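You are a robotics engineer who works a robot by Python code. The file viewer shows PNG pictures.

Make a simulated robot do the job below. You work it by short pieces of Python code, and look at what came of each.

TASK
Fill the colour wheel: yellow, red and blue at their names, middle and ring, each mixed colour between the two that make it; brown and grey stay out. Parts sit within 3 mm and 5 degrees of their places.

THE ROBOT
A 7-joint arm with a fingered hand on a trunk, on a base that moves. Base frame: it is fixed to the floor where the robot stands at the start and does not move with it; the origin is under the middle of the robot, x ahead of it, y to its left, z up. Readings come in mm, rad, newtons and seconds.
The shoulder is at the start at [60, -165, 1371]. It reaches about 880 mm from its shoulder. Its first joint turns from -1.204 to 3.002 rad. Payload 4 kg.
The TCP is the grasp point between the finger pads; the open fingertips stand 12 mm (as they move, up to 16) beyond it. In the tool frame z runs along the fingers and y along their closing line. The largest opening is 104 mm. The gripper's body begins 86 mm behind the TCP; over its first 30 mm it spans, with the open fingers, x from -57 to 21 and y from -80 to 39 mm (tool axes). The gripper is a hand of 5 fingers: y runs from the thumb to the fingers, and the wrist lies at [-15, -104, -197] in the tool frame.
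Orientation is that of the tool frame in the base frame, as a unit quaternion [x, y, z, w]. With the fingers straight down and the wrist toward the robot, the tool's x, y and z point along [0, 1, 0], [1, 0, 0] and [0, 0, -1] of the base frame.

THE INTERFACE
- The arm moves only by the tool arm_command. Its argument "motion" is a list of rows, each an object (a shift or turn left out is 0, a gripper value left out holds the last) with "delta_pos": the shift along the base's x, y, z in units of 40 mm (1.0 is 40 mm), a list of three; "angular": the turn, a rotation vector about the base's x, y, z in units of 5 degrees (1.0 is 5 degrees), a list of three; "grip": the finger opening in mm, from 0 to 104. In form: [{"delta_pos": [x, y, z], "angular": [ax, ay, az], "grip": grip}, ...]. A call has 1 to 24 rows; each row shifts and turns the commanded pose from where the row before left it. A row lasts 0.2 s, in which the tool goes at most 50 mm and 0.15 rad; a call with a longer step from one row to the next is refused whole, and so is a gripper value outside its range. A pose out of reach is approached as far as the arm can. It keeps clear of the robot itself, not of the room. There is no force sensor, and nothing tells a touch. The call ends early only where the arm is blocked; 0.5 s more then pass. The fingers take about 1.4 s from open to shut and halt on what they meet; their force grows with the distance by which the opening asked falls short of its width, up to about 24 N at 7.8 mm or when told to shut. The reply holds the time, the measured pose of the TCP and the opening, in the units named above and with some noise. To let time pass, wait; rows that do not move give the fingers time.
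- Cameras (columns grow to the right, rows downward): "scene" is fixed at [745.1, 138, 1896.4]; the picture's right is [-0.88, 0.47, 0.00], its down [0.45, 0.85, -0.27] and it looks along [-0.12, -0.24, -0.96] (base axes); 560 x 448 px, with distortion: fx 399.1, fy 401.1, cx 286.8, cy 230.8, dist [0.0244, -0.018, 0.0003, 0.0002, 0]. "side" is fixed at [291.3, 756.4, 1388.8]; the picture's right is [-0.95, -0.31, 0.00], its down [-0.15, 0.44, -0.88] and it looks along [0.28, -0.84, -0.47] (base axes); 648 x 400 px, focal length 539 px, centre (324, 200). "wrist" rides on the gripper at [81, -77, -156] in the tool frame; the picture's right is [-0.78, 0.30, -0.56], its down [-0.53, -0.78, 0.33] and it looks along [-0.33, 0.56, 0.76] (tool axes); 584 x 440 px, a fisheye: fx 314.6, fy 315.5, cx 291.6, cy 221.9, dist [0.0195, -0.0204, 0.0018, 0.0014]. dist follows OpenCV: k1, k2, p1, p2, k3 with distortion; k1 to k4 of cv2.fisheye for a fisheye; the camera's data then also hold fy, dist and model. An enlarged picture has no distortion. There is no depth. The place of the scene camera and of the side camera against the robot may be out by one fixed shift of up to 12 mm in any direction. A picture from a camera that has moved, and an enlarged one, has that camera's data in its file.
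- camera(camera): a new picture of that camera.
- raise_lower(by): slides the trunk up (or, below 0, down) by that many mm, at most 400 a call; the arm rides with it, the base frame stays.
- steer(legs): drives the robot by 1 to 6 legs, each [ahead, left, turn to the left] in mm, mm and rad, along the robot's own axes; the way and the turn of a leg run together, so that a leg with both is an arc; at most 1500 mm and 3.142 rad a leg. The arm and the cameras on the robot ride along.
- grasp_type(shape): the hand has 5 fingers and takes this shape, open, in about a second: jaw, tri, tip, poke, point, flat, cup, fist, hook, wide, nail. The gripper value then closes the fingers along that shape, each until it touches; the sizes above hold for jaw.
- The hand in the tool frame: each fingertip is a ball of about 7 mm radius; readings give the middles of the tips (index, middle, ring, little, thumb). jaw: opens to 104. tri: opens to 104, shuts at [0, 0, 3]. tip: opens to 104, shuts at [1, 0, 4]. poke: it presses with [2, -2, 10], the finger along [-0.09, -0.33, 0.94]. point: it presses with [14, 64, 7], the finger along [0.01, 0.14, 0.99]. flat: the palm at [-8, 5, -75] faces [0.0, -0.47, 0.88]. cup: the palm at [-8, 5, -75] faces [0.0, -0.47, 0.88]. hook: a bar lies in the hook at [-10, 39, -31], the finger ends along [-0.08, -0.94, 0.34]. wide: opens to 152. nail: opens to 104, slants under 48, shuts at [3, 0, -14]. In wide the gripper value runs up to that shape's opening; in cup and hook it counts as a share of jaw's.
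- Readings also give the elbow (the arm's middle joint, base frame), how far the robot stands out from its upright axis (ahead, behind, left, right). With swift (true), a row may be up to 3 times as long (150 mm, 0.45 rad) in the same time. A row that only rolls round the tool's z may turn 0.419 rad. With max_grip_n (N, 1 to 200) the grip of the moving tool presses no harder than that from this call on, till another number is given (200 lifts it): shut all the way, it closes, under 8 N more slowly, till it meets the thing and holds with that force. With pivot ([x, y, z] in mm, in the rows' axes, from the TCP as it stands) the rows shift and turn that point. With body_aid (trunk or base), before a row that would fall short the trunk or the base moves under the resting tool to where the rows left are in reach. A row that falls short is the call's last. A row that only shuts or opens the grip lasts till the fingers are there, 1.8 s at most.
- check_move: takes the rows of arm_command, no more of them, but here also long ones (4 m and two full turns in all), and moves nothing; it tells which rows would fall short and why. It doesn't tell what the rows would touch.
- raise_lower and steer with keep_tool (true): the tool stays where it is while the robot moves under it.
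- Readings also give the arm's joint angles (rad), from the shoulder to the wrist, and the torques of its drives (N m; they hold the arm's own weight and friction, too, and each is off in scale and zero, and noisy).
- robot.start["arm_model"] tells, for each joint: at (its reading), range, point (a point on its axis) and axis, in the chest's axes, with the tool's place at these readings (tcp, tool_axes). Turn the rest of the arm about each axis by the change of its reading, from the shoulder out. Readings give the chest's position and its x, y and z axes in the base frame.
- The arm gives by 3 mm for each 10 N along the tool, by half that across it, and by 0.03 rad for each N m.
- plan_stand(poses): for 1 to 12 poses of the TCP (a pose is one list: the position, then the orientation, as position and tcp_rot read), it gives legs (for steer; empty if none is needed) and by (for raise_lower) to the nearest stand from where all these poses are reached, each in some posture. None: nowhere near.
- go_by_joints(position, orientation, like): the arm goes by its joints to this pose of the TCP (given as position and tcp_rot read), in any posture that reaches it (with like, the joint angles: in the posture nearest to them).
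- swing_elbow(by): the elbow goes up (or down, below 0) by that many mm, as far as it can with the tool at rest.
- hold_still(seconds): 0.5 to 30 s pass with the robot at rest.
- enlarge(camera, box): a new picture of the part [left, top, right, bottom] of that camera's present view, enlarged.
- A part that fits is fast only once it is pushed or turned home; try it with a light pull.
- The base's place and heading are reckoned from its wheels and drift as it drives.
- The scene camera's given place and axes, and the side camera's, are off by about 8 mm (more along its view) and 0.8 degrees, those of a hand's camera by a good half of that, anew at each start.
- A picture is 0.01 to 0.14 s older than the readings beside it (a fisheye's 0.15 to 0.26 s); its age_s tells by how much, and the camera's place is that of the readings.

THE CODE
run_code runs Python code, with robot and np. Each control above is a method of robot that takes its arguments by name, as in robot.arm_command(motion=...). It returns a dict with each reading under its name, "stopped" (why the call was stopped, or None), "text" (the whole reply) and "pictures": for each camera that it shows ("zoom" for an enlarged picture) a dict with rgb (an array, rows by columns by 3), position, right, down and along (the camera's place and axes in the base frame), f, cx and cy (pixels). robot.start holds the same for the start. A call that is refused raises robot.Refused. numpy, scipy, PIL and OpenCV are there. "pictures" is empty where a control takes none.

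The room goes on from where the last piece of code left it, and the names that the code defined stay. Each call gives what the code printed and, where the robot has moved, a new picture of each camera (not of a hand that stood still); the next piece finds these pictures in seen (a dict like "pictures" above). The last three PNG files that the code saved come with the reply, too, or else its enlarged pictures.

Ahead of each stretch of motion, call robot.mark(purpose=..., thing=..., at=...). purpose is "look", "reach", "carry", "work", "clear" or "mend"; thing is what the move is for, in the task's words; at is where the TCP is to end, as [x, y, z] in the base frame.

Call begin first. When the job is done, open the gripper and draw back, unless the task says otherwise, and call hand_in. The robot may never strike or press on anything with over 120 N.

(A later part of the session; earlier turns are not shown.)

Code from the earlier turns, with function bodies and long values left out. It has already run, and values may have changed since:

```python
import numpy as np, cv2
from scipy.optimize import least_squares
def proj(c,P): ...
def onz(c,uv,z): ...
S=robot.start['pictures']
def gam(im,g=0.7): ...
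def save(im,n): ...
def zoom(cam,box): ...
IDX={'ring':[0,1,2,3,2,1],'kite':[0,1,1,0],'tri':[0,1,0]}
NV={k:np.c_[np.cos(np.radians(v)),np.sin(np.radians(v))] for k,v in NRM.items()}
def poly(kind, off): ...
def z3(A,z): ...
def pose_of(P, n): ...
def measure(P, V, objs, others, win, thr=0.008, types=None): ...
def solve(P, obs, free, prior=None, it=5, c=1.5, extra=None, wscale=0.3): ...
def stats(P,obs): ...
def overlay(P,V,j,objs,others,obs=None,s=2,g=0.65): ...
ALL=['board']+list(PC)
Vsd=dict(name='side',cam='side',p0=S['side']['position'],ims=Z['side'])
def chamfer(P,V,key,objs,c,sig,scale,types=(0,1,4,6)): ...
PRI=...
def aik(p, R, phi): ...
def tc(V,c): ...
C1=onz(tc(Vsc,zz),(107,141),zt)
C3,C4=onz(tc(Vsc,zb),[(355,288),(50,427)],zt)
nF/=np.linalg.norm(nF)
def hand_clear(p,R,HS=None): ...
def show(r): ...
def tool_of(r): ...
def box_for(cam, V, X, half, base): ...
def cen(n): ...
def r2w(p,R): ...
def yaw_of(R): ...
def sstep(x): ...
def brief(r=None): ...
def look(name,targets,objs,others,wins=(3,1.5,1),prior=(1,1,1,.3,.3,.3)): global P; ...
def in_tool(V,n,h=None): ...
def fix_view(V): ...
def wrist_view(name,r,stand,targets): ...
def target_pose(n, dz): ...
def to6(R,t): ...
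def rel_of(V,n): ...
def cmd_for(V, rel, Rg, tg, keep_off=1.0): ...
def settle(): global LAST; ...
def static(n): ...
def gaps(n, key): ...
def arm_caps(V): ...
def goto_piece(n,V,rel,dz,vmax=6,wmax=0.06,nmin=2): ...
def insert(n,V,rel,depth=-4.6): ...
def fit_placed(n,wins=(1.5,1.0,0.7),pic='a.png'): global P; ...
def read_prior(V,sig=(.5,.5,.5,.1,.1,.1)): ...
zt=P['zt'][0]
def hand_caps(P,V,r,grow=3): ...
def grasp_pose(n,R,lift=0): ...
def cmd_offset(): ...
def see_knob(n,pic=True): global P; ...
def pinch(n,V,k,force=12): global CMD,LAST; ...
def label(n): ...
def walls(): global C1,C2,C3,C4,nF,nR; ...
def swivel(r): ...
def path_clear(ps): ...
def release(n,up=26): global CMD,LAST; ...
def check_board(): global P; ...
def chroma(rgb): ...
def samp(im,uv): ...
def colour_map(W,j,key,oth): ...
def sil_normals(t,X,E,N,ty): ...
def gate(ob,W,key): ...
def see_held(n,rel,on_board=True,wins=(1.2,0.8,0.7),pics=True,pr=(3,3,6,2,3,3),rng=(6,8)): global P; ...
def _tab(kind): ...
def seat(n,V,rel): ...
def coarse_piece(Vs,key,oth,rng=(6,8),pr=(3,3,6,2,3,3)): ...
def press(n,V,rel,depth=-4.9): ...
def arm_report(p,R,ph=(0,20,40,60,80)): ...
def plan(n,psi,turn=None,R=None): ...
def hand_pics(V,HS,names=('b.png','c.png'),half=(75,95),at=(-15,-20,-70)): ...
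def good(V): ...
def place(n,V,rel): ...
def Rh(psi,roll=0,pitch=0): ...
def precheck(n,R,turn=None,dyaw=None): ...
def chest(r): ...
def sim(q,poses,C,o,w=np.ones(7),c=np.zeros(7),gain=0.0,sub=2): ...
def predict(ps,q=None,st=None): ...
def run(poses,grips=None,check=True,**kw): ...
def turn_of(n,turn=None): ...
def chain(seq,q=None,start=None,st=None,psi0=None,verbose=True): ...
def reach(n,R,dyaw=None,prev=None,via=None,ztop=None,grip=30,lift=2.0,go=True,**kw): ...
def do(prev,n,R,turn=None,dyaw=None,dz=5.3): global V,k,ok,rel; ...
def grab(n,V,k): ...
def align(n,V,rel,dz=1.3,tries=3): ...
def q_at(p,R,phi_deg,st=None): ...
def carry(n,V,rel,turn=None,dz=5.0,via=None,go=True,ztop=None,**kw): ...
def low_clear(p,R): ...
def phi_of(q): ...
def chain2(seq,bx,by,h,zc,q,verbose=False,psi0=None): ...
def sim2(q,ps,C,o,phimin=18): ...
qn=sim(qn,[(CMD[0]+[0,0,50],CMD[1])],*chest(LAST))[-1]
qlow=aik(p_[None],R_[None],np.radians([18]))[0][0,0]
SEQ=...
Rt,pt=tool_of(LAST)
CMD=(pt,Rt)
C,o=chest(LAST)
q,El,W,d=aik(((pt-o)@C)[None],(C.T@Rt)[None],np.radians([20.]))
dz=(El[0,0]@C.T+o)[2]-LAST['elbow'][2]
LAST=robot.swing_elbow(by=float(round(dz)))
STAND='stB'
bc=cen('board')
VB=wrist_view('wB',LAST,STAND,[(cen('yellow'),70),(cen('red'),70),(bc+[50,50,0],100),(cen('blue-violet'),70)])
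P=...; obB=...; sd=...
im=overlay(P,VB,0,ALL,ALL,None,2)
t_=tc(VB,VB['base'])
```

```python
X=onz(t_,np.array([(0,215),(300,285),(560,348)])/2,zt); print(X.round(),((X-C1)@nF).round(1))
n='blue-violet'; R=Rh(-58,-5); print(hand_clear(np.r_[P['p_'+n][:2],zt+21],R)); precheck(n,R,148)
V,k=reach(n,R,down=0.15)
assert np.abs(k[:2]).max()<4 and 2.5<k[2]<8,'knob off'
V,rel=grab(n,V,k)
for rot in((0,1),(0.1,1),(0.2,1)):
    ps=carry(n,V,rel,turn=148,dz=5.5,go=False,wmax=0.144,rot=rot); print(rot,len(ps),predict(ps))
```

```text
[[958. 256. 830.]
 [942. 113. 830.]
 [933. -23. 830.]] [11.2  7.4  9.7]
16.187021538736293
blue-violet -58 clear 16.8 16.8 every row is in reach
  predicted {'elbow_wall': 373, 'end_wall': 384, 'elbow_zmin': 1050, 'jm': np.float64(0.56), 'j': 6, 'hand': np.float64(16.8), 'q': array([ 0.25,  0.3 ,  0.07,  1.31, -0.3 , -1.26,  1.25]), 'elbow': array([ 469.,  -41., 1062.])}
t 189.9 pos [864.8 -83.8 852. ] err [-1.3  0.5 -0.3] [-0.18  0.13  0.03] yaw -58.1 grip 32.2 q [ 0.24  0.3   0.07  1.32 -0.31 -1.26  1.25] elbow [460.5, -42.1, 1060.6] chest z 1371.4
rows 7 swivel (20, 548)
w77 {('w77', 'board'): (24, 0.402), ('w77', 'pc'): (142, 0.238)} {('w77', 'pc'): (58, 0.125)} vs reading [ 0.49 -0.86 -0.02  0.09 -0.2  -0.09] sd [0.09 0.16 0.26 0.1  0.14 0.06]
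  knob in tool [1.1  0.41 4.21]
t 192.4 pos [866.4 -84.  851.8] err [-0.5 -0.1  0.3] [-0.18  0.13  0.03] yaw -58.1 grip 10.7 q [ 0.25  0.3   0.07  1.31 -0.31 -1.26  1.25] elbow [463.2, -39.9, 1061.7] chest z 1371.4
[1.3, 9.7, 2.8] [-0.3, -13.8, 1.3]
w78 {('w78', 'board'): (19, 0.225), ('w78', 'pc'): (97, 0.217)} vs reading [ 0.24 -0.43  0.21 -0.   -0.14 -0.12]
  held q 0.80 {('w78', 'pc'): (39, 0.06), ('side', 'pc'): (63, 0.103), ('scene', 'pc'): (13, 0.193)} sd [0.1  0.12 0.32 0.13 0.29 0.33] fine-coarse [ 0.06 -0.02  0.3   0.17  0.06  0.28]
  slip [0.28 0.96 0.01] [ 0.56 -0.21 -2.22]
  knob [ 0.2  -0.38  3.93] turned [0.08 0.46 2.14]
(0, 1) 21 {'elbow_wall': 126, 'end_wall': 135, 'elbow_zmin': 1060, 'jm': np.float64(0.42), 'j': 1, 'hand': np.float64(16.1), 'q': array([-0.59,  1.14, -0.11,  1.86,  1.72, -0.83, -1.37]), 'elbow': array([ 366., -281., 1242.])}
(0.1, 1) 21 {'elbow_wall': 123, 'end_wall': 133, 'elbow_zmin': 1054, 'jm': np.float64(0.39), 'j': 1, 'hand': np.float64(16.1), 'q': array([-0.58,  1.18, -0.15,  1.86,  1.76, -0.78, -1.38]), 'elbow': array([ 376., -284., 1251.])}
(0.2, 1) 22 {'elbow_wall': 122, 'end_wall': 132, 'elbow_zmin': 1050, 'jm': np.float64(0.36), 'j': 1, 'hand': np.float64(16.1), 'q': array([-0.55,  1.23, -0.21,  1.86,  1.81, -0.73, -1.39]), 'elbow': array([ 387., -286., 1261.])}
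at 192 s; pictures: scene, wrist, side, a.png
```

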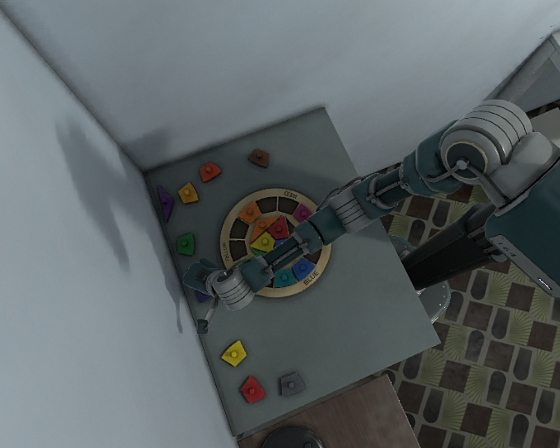

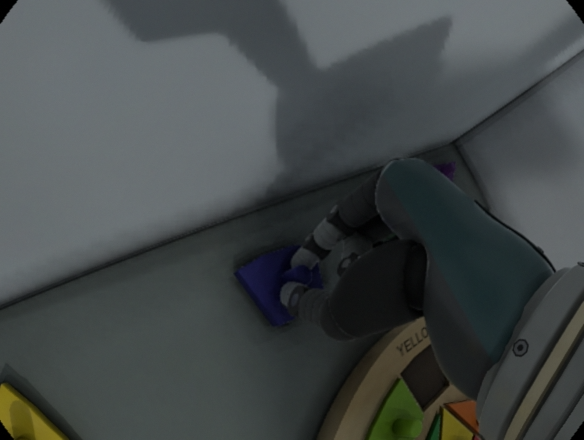

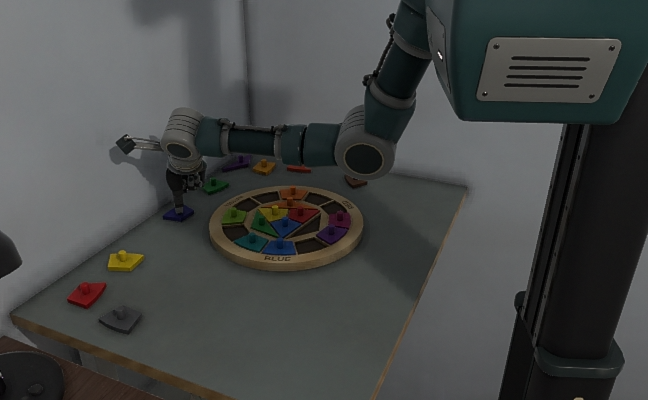

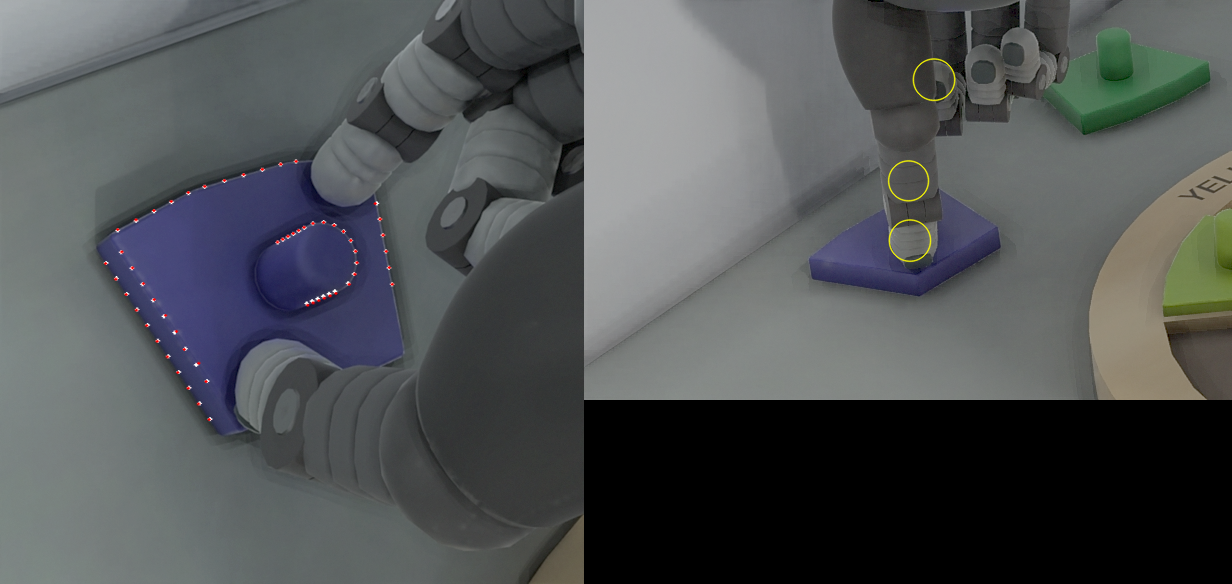

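```python
V,rel=carry(n,V,rel,turn=148,dz=5.8,wmax=0.144)
V,rel,ok=place(n,V,rel); print('swivel',swivel(LAST),'yaw',round(yaw_of(CMD[1])))
```

```text
predicted {'elbow_wall': 126, 'end_wall': 135, 'elbow_zmin': 1060, 'jm': np.float64(0.42), 'j': 1, 'hand': np.float64(16.1), 'q': array([-0.59,  1.14, -0.1 ,  1.87,  1.72, -0.83, -1.37]), 'elbow': array([ 366., -281., 1242.])}
t 197.6 pos [561.4 -33.1 875.8] err [-1.  0.  1.] [ 0.19 -0.25 -0.12] yaw 87.4 grip 9.6 q [-0.59  1.14 -0.1   1.88  1.71 -0.82 -1.35] elbow [357.6, -284.6, 1242.8] chest z 1370.7
21 rows [1.0, 9.8, 3.5] [1.0, -12.4, 2.8]
w79 {('w79', 'board'): (119, 0.059), ('w79', 'pc'): (298, 0.144)} vs reading [-1.1  -1.36 -0.92 -0.04 -0.07  0.09]
  held q 0.72 {('w79', 'pc'): (42, 0.054), ('side', 'pc'): (47, 0.178), ('scene', 'pc'): (4, 0.145)} sd [0.1  0.11 0.28 0.12 0.35 0.35] fine-coarse [ 0.13 -0.07 -0.24  0.05 -1.21 -1.13]
  slip [ 0.51 -0.39 -0.11] [ 1.33 -0.33  3.45]
   {'dxy': array([-2.52, -1.65]), 'dyaw': np.float64(-3.36), 'h': np.float64(5.2), 'hmin': np.float64(4.43), 'hmax': np.float64(5.99), 'tilt': array([-1.49, -0.51]), 'gap': np.float64(-2.94)}
w80 {('w80', 'board'): (116, 0.064), ('w80', 'pc'): (306, 0.152)} vs reading [-0.46 -2.25  0.19  0.04 -0.07  0.12]
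  held q 0.63 {('w80', 'pc'): (37, 0.071), ('side', 'pc'): (47, 0.149), ('scene', 'pc'): (4, 0.178)} sd [0.1  0.11 0.3  0.11 0.32 0.35] fine-coarse [-0.15 -0.31 -0.1  -0.04 -0.71 -0.97]
  slip [-0.02 -0.47 -0.25] [ 0.74  0.56 -0.65]
   {'dxy': array([ 0.59, -0.87]), 'dyaw': np.float64(0.56), 'h': np.float64(1.84), 'hmin': np.float64(1.42), 'hmax': np.float64(2.23), 'tilt': array([-0.57,  0.49]), 'gap': np.float64(-0.56)}
w81 {('w81', 'board'): (117, 0.059), ('w81', 'pc'): (302, 0.15)} vs reading [-1.43 -1.05  0.28 -0.06 -0.21  0.01]
  held q 0.59 {('w81', 'pc'): (35, 0.088), ('side', 'pc'): (45, 0.153), ('scene', 'pc'): (3, 0.255)} sd [0.1  0.11 0.32 0.11 0.31 0.36] fine-coarse [-0.25 -0.4  -0.19 -0.07 -0.51 -0.9 ]
  slip [0.03 0.   0.02] [ 0.06  0.04 -0.09]
   {'dxy': array([-0.87, -0.49]), 'dyaw': np.float64(0.18), 'h': np.float64(1.61), 'hmin': np.float64(1.4), 'hmax': np.float64(1.88), 'tilt': array([-0.16,  0.41]), 'gap': np.float64(-0.26)}
t 201.6 pos [563.2 -31.2 865.6] err [-1.9 -0.3  1.4] [ 0.29 -0.03 -0.09] yaw 90.1 grip 10.7 q [-0.53  1.1  -0.13  1.82  1.75 -0.88 -1.46] elbow [354.4, -274.3, 1223.0] chest z 1370.7
w82 {('w82', 'board'): (113, 0.064), ('w82', 'pc'): (298, 0.157)} vs reading [-0.29 -1.67 -0.6  -0.09 -0.18  0.15]
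  held q 1.00 {('w82', 'pc'): (19, 0.056), ('side', 'pc'): (27, 0.054), ('scene', 'pc'): (1, 0.574)} sd [0.16 0.16 0.41 0.14 0.38 0.42] fine-coarse [-0.12 -0.2  -0.03  0.26 -0.14  0.27]
  slip [ 0.14 -0.19 -0.25] [0.14 0.27 0.05]
   {'dxy': array([0.09, 0.06]), 'dyaw': np.float64(0.15), 'h': np.float64(-4.23), 'hmin': np.float64(-4.3), 'hmax': np.float64(-4.17), 'tilt': array([-0.11,  0.03]), 'gap': np.float64(0.53)}
seated True
swivel (98, 440) yaw 90
at 202 s; pictures: scene, wrist, side, a.png
```

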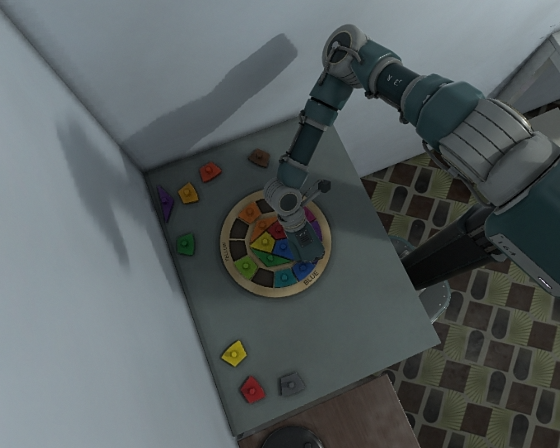

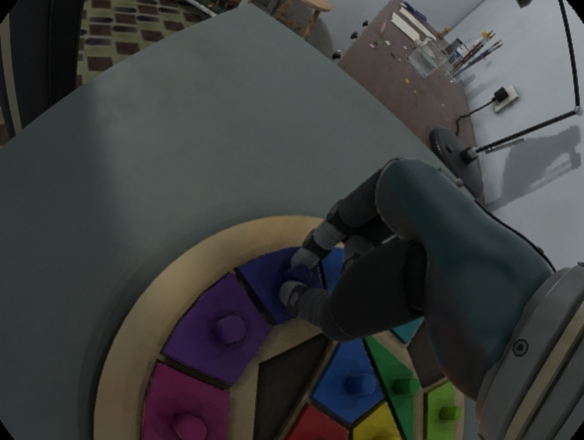

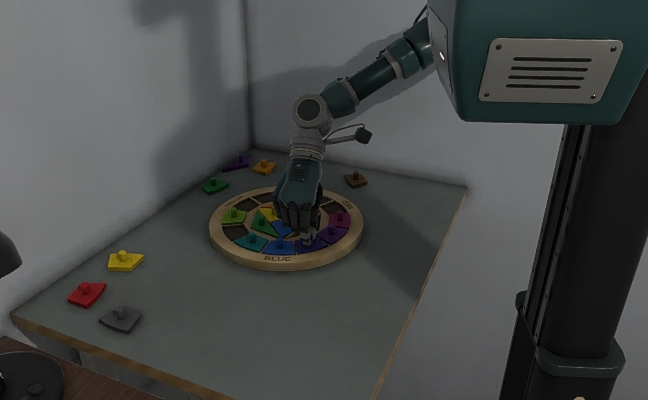

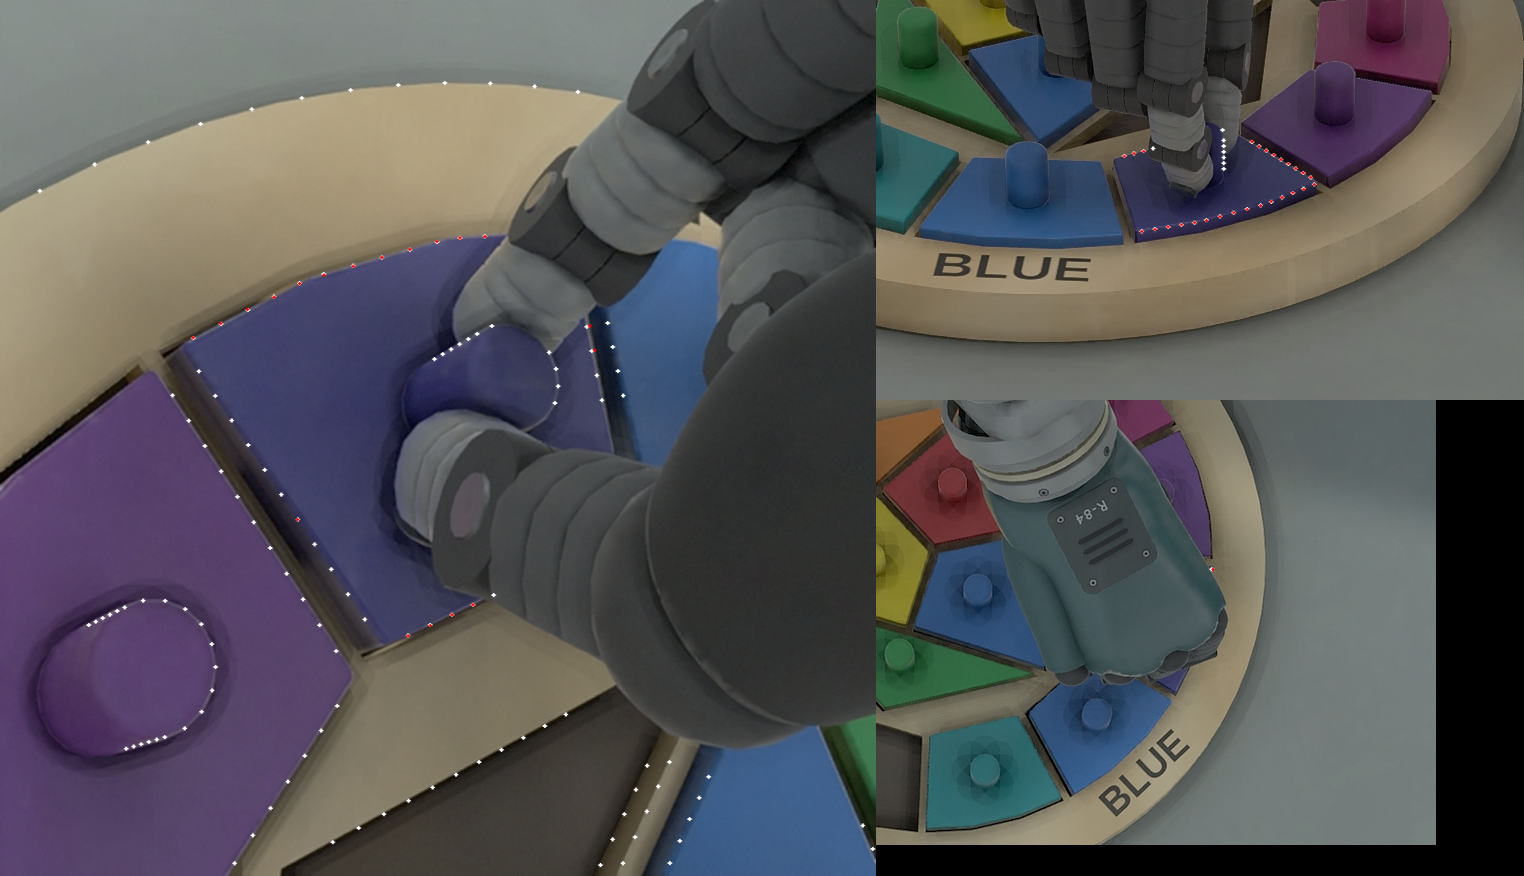

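```python
n='green'; R=Rh(74,23); print(hand_clear(np.r_[P['p_'+n][:2],zt+21],R)); precheck(n,R)
release('blue-violet')
P['stB'][:2]+=[-0.3,-0.8]
ps=reach(n,R,go=False,down=0.15); print(predict(ps),[round(hand_clear(*r2w(p,R_))) for p,R_ in ps])
V,k=reach(n,R,prev='blue-violet',down=0.15)
```

```text
10.774297914216145
green 74 clear 11.8 11.8 every row is in reach
{'elbow_wall': 130, 'end_wall': 235, 'elbow_zmin': 1163, 'jm': np.float64(0.55), 'j': 1, 'hand': np.float64(11.8), 'q': array([ 0.31,  0.86, -0.16,  0.71,  1.76, -1.01, -2.11]), 'elbow': array([ 496., -193., 1163.])} [239, 224, 205, 186, 153, 120, 87, 53, 19, 12, 12]
  predicted {'elbow_wall': 130, 'end_wall': 235, 'elbow_zmin': 1163, 'jm': np.float64(0.55), 'j': 1, 'hand': np.float64(11.8), 'q': array([ 0.31,  0.86, -0.16,  0.71,  1.76, -1.01, -2.11]), 'elbow': array([ 496., -193., 1163.])}
t 206.7 pos [ 856.4 -217.3  851.5] err [-1.8  0.4 -0.6] [ 0.31  0.05 -0.03] yaw 73.9 grip 28.6 q [ 0.28  0.86 -0.14  0.74  1.75 -1.   -2.1 ] elbow [485.5, -194.6, 1162.5] chest z 1371.1
rows 11 swivel (62, 632)
board moved [ 0.   -0.02  0.02] [0.04 0.05 0.04]
placed blue-violet {('side', 'pc'): (53, 0.065), ('scene', 'pc'): (29, 0.188)} {'dxy': array([-0.11,  0.43]), 'dyaw': np.float64(-0.14), 'h': np.float64(-3.99), 'hmin': np.float64(-4.23), 'hmax': np.float64(-3.67), 'tilt': array([-0.26,  0.47]), 'gap': np.float64(0.26)} [0.13 0.21 0.56 0.17 0.34 0.36]
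w83 {('w83', 'board'): (130, 0.037), ('w83', 'pc'): (270, 0.205)} {('w83', 'pc'): (66, 0.202)} vs reading [-0.46 -0.66 -0.45  0.03 -0.12  0.03] sd [0.07 0.07 0.09 0.03 0.06 0.03]
  knob in tool [-1.61  1.12  4.24]
at 207 s; pictures: scene, wrist, side, b.png, a.png
```

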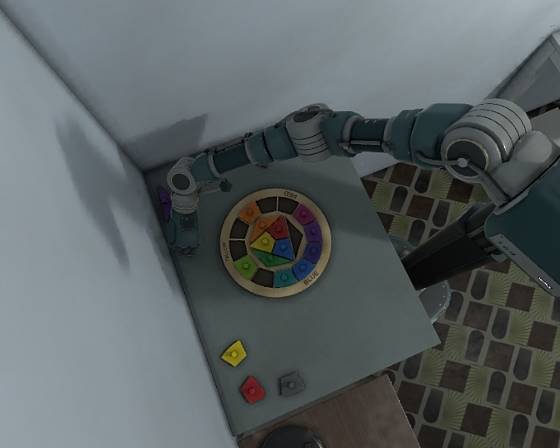

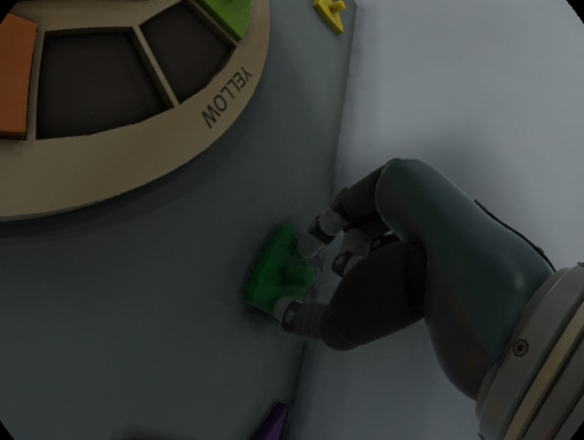

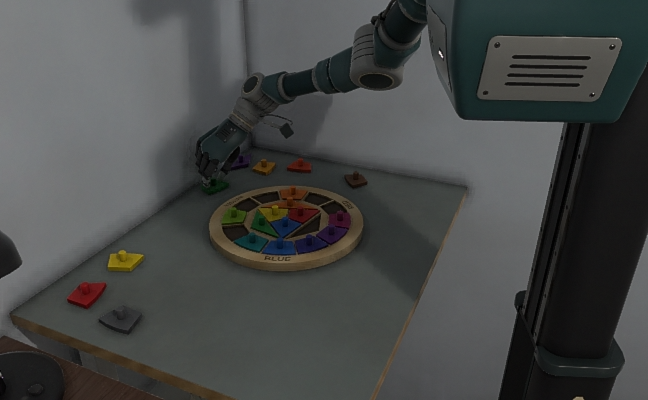

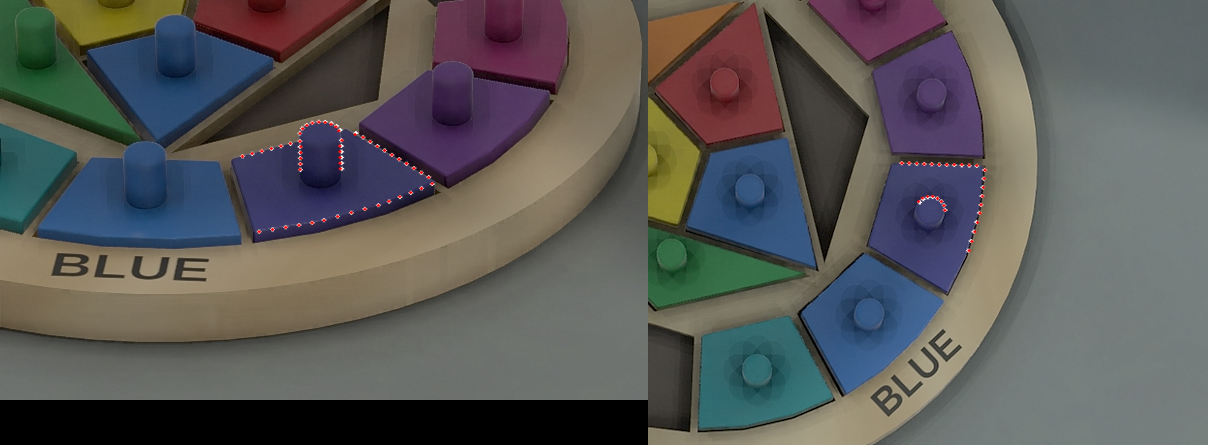

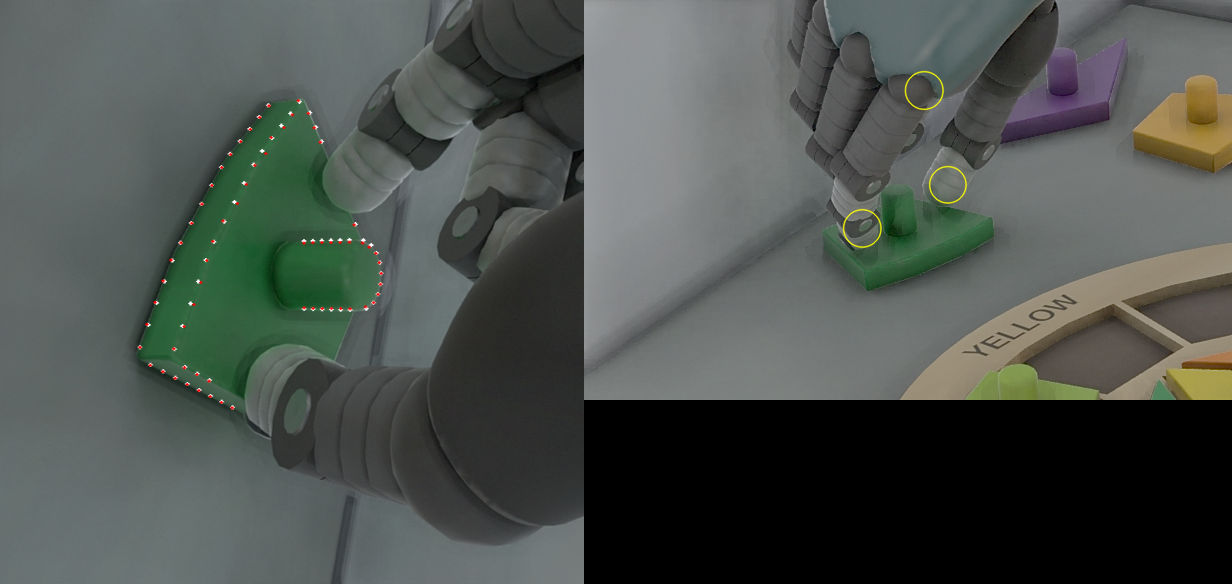

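```python
V,rel=grab(n,V,k)
for rot in((0,1),(0.15,1)):
    ps=carry(n,V,rel,dz=5.8,go=False,rot=rot); print(rot,len(ps),predict(ps),[round(hand_clear(*r2w(p,R_))) for p,R_ in ps])
assert predict(ps)['hand']>8
V,rel=carry(n,V,rel,dz=5.8,rot=(0.15,1))
V,rel,ok=place(n,V,rel); print('swivel',swivel(LAST),'yaw',round(yaw_of(CMD[1])))
```

```text
t 208.3 pos [ 858.7 -217.1  850.2] err [-1.8  0.4 -1.8] [ 0.31  0.05 -0.03] yaw 73.9 grip 13.8 q [ 0.3   0.86 -0.15  0.73  1.74 -1.   -2.1 ] elbow [490.4, -195.3, 1161.8] chest z 1371.1
[2.1, 7.1, 2.8] [-0.3, -15.0, 1.9]
w84 {('w84', 'board'): (126, 0.041), ('w84', 'pc'): (313, 0.179)} vs reading [-0.02 -0.41  0.53 -0.01 -0.04  0.01]
  held q 0.61 {('w84', 'pc'): (39, 0.052), ('side', 'pc'): (61, 0.203), ('scene', 'pc'): (7, 0.161)} sd [0.17 0.12 0.37 0.12 0.31 0.41] fine-coarse [-0.09 -0.07 -0.74  0.21 -0.59  0.29]
  slip [ 0.4  -0.16  0.48] [-0.01 -0.2  -0.89]
  knob [ 0.73 -3.4   2.96] turned [-1.02 -3.28  0.84]
(0, 1) 17 {'elbow_wall': 160, 'end_wall': 407, 'elbow_zmin': 1033, 'jm': np.float64(0.38), 'j': 6, 'hand': np.float64(9.6), 'q': array([-0.02,  0.13, -0.01,  1.75, -0.62, -1.6 ,  0.78]), 'elbow': array([ 369.,   -8., 1033.])} [10, 13, 23, 33, 44, 56, 68, 79, 90, 102, 110, 118, 125, 133, 141, 147, 147]
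(0.15, 1) 18 {'elbow_wall': 158, 'end_wall': 419, 'elbow_zmin': 1032, 'jm': np.float64(0.4), 'j': 6, 'hand': np.float64(9.6), 'q': array([-0.02,  0.09,  0.02,  1.75, -0.65, -1.57,  0.75]), 'elbow': array([ 366.,    5., 1032.])} [10, 15, 36, 44, 53, 62, 72, 82, 92, 101, 111, 118, 124, 130, 135, 142, 147, 147]
  predicted {'elbow_wall': 158, 'end_wall': 419, 'elbow_zmin': 1032, 'jm': np.float64(0.4), 'j': 6, 'hand': np.float64(9.6), 'q': array([-0.02,  0.09,  0.02,  1.75, -0.65, -1.57,  0.75]), 'elbow': array([ 366.,    5., 1032.])}
t 212.9 pos [713.2 -35.3 875. ] err [-1.8 -0.3  0.9] [ 0.09 -0.14  0.23] yaw -39.0 grip 9.6 q [-0.02  0.22 -0.1   1.75 -0.55 -1.65  0.86] elbow [370.6, -35.0, 1041.3] chest z 1372.0
18 rows [0.5, 9.0, 3.8] [1.1, -14.2, 2.5]
w85 {('w85', 'board'): (197, 0.076), ('w85', 'pc'): (306, 0.208)} vs reading [ 0.85  0.81 -0.83 -0.09  0.15 -0.3 ]
  held q 0.54 {('w85', 'pc'): (50, 0.063), ('side', 'pc'): (41, 0.103)} sd [0.1  0.2  0.27 0.18 0.31 0.31] fine-coarse [ 0.05  0.9   0.4   0.88 -1.67  1.12]
  slip [0.94 0.27 1.27] [0.99 0.4  1.39]
   {'dxy': array([-0.49,  0.68]), 'dyaw': np.float64(-1.73), 'h': np.float64(3.52), 'hmin': np.float64(3.23), 'hmax': np.float64(3.87), 'tilt': array([0.56, 0.02]), 'gap': np.float64(-0.57)}
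w86 {('w86', 'board'): (177, 0.068), ('w86', 'pc'): (307, 0.192)} vs reading [ 0.68  1.4   0.39  0.03  0.   -0.18]
  held q 0.51 {('w86', 'pc'): (29, 0.064), ('side', 'pc'): (30, 0.048)} sd [0.26 0.65 0.47 0.48 0.43 0.31] fine-coarse [-0.32  1.73  2.6   1.47 -3.22  0.34]
  slip [-0.1   0.71  0.84] [-1.14  0.43 -0.59]
   {'dxy': array([ 1.8 , -1.04]), 'dyaw': np.float64(1.04), 'h': np.float64(0.2), 'hmin': np.float64(-0.38), 'hmax': np.float64(0.87), 'tilt': array([-0.  , -1.11]), 'gap': np.float64(-1.41)}
w87 {('w87', 'board'): (175, 0.082), ('w87', 'pc'): (306, 0.221)} vs reading [ 0.48  0.46 -0.43 -0.05  0.09 -0.11]
  held q 0.53 {('w87', 'pc'): (44, 0.073), ('side', 'pc'): (29, 0.095)} sd [0.12 0.26 0.35 0.25 0.38 0.34] fine-coarse [-0.25  1.5   0.97  1.27 -2.39  0.9 ]
  slip [-0.05 -0.31  0.24] [0.22 0.25 0.05]
   {'dxy': array([-0.38,  0.08]), 'dyaw': np.float64(-0.09), 'h': np.float64(1.23), 'hmin': np.float64(1.09), 'hmax': np.float64(1.38), 'tilt': array([-0.11,  0.26]), 'gap': np.float64(0.29)}
t 217.0 pos [714.6 -35.6 867. ] err [ 0.2 -1.1 -0.1] [0.15 0.09 0.05] yaw -38.4 grip 9.0 q [-0.02  0.21 -0.1   1.73 -0.54 -1.64  0.85] elbow [370.9, -37.8, 1038.8] chest z 1372.0
w88 {('w88', 'board'): (162, 0.078), ('w88', 'pc'): (300, 0.219)} vs reading [ 0.13  1.3   0.55 -0.08  0.01 -0.1 ]
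  held q 1.00 {('w88', 'pc'): (17, 0.078), ('side', 'pc'): (29, 0.067)} sd [0.25 0.6  0.61 0.47 0.4  0.31] fine-coarse [-0.03 -0.03  3.57  0.07  2.1  -0.82]
  slip [-0.07 -0.   -0.04] [-0.89  2.2  -3.49]
   {'dxy': array([-0.26, -0.04]), 'dyaw': np.float64(3.51), 'h': np.float64(-3.93), 'hmin': np.float64(-5.21), 'hmax': np.float64(-2.66), 'tilt': array([ 2.43, -0.8 ]), 'gap': np.float64(-1.0)}
seated True
swivel (18, 462) yaw -38
at 217 s; pictures: scene, wrist, side, a.png
```

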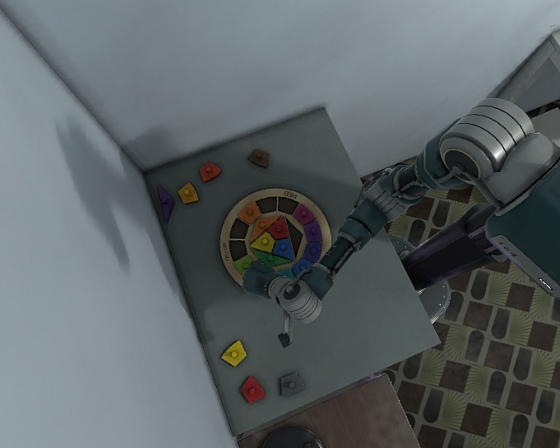

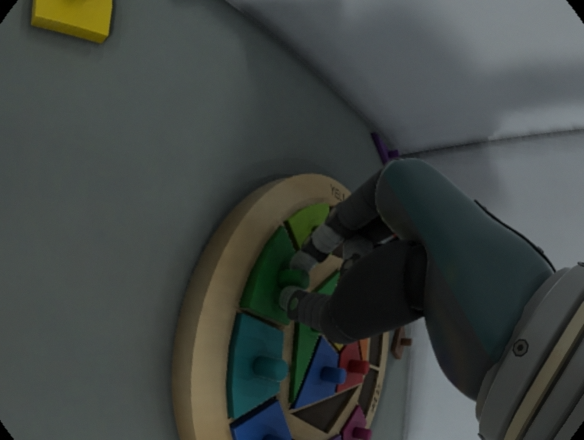

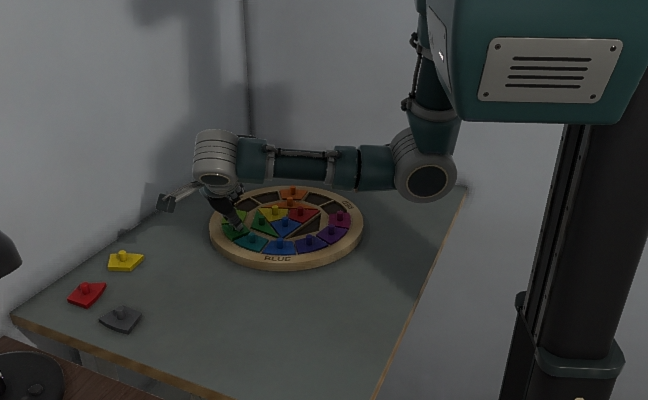

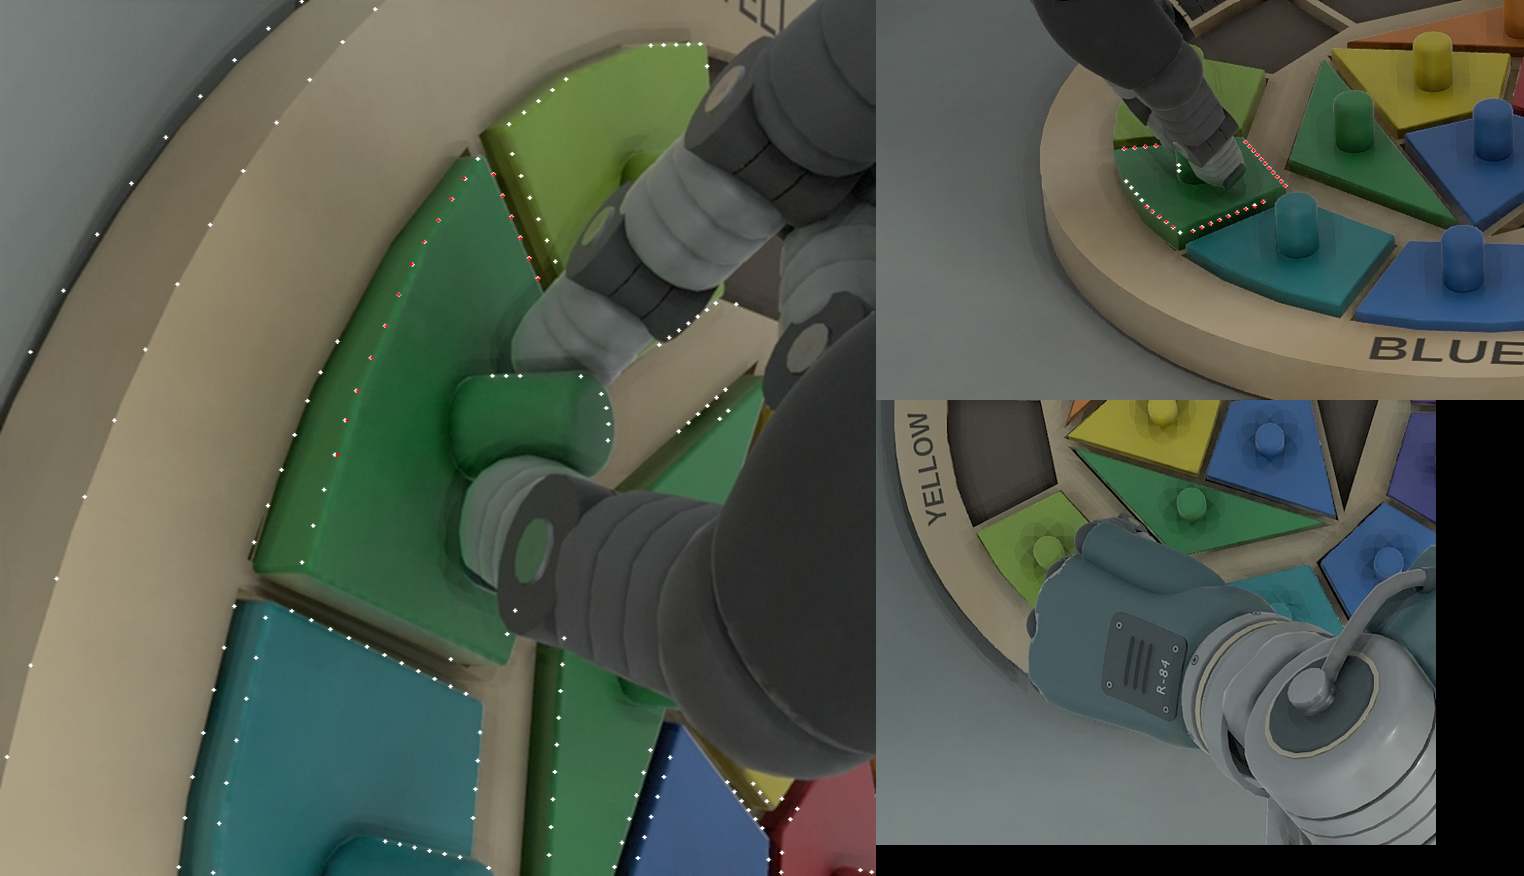

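```python
tp=pose_of(P,n+'#h')[1]
save(cv2.resize(gam(zoom('wrist',box_for('wrist',V,tp+[0,0,4],45,V['base']))['rgb'],0.55),None,fx=2,fy=2,interpolation=cv2.INTER_CUBIC),'b.png')
save(cv2.resize(gam(zoom('side',box_for('side',Vsd,tp,40,S['side']))['rgb'],0.55),None,fx=2,fy=2,interpolation=cv2.INTER_CUBIC),'c.png')
V,rel=see_held(n,rel,wins=(2.5,2,1.5,1.0,0.7),pr=(2,2,4,3,6,6),rng=(0,0))
```

```text
w89 {('w89', 'board'): (170, 0.08), ('w89', 'pc'): (300, 0.211)} vs reading [ 0.13  1.28  0.55 -0.08  0.01 -0.11]
  held q 1.00 {('w89', 'pc'): (21, 0.042), ('side', 'pc'): (30, 0.062)} sd [0.27 0.7  0.61 0.53 0.39 0.3 ] fine-coarse [ 0.04  0.1   0.57  0.09  0.16 -0.21]
  slip [ 0.06 -0.03 -0.12] [-0.31  0.27 -0.48]
   {'dxy': array([-0.21,  0.03]), 'dyaw': np.float64(4.06), 'h': np.float64(-3.84), 'hmin': np.float64(-5.2), 'hmax': np.float64(-2.53), 'tilt': array([ 2.59, -1.02]), 'gap': np.float64(-1.23)}
at 217 s; pictures: b.png, c.png, a.png
```

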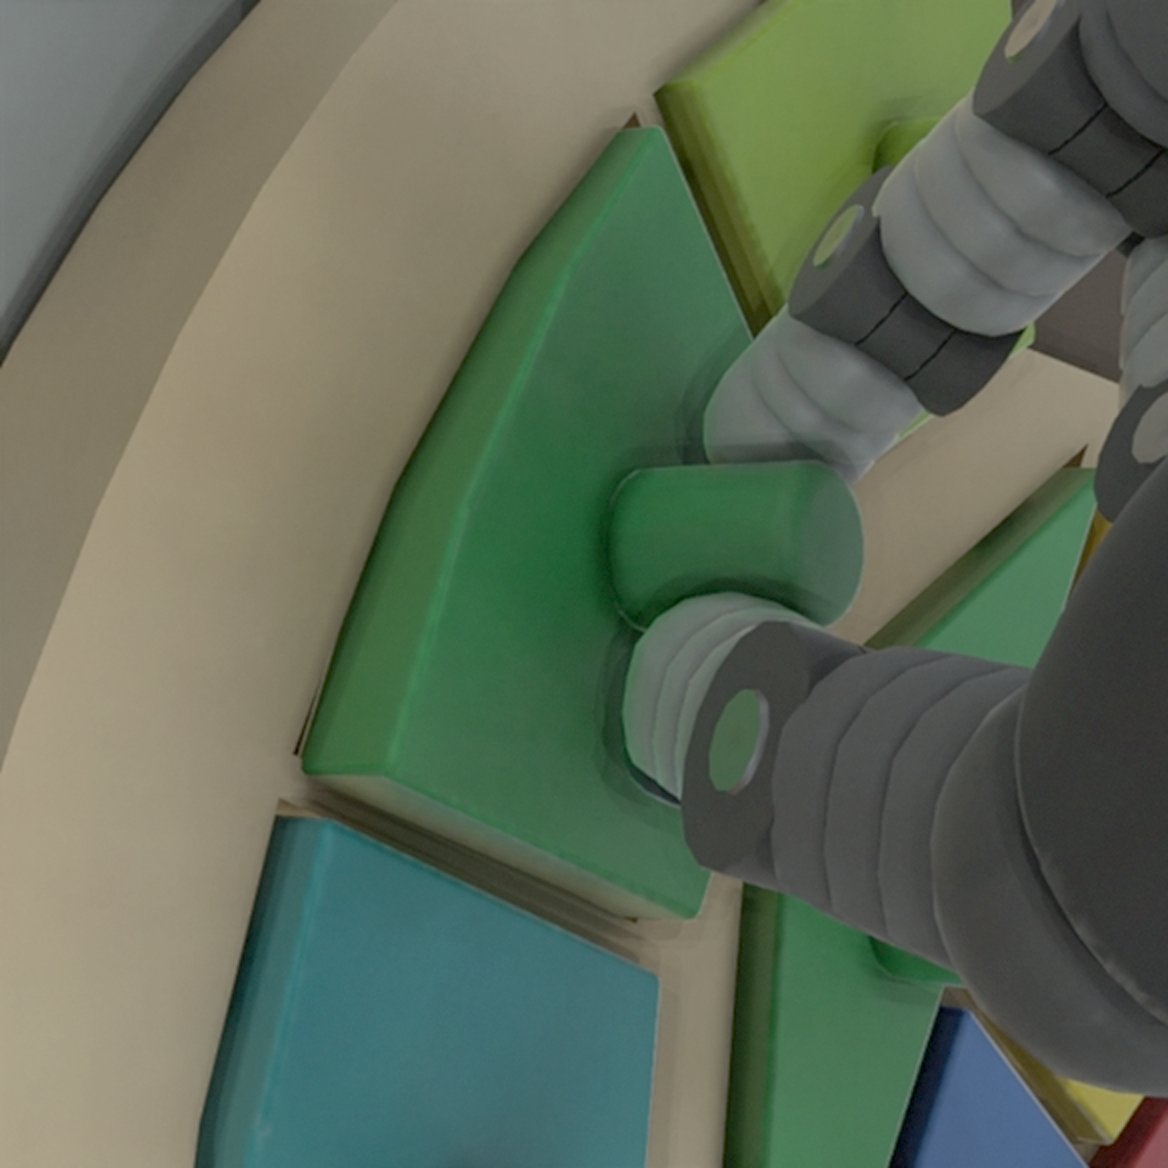

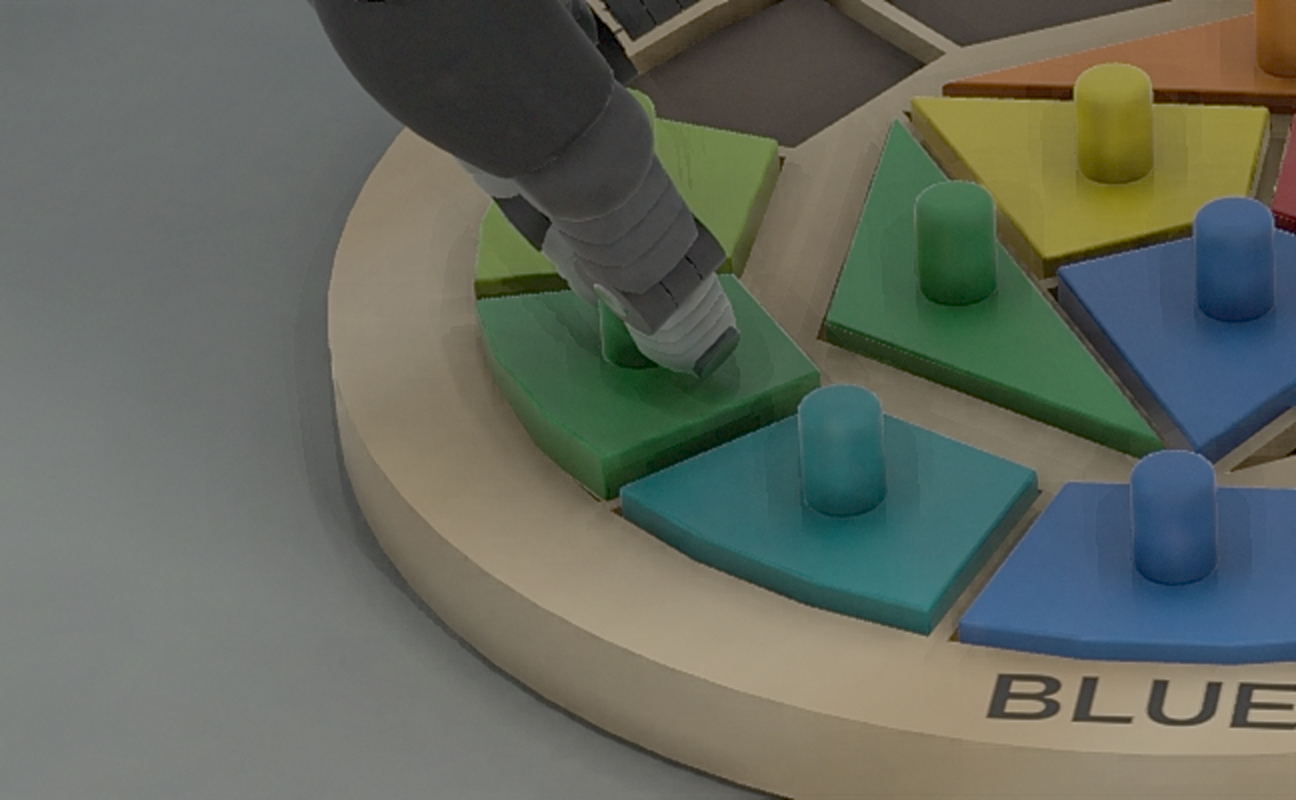

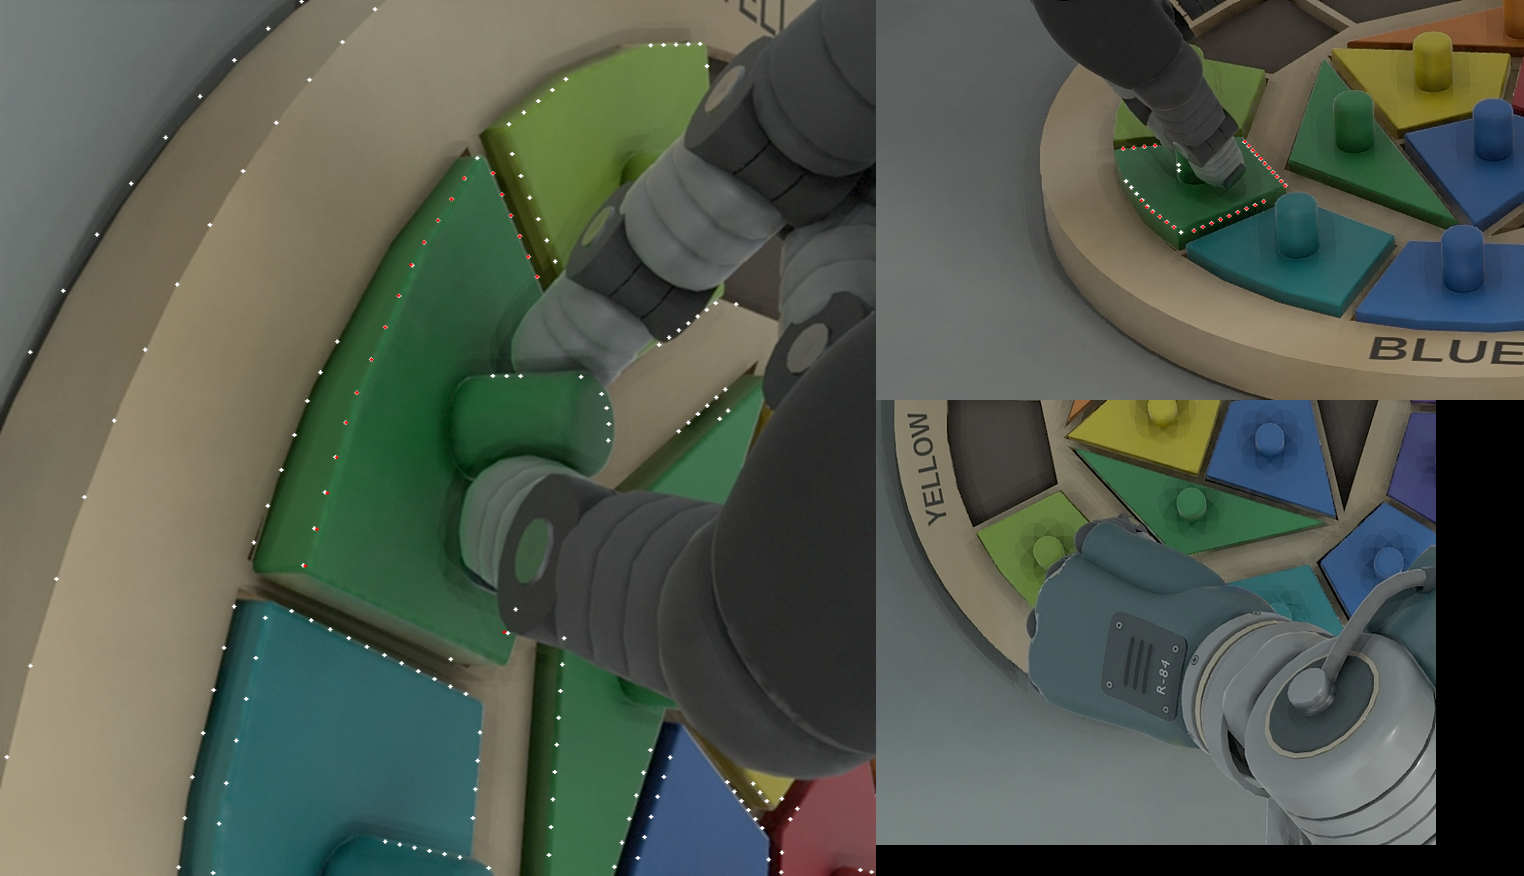

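```python
zw_=tc(V,zoom('wrist',box_for('wrist',V,tp+[0,0,4],45,V['base']))); zs_=tc(Vsd,zoom('side',box_for('side',Vsd,tp,40,S['side'])))
Vx=poly('ring',P['sh_ring']); print(Vx.round(1))
pts=[(2,7.8,(388,775),(604,456)),(2,0,(303,771),(604,498)),(3,7.8,(697,916),(820,377)),(5,7.8,(658,128),(477,298)),(4,7.8,None,(733,275))]
def res_(v):
    R,t=pose_of({'p_x':v,'zt':P['zt']},'x'); o=[]
    for i,z,a,b in pts:
        X=R@np.r_[Vx[i],z]+t
        if a: o+=list((proj(zw_,X)-np.array(a)/2)*0.17)
        o+=list((proj(zs_,X)-np.array(b)/2)*0.3)
    return np.array(o)
s=least_squares(res_,P['p_green#h']); print(s.fun.round(2)); P['p_green#m']=s.x; print(gaps('green','green#m'))
Rg,tg=target_pose('green',0); R,t=pose_of(P,'green#m'); loc=(z3(Vx,0)@R.T+t-np.r_[P['board'][:2],tg[2]])@Rg
print(loc.round(1)); print((P['pk_ring'][IDX['ring']]-loc[:,:2]@NV['ring'].T).min(1).round(2),((t-tg)@Rg).round(2))
```

```text
[[ 21.2 -11.1]
 [ 21.2  11.1]
 [ 17.7  30.8]
 [-22.6  20. ]
 [-22.6 -20. ]
 [ 17.7 -30.8]]
[ 0.22 -0.13 -0.18 -0.08 -0.14 -0.06  0.24  0.33 -0.23  0.5   0.39 -0.43  0.29 -0.59 -0.28  0.23  0.11  0.2 ]
{'dxy': array([-0.57,  1.16]), 'dyaw': np.float64(1.54), 'h': np.float64(-2.38), 'hmin': np.float64(-4.71), 'hmax': np.float64(0.48), 'tilt': array([4.48, 1.13]), 'gap': np.float64(-0.98)}
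[[127.9  -9.3  -2.2]
 [127.3  12.9  -0.7]
 [123.3  32.4   0.5]
 [ 83.3  20.6  -2. ]
 [ 84.4 -19.3  -4.7]
 [125.  -29.   -3.7]]
[-0.04  0.29 -0.98  0.07  1.63 -0.28] [ 0.42  1.23 -2.38]
at 217 s; pictures: 994_zoom.png, 995_zoom.png
```

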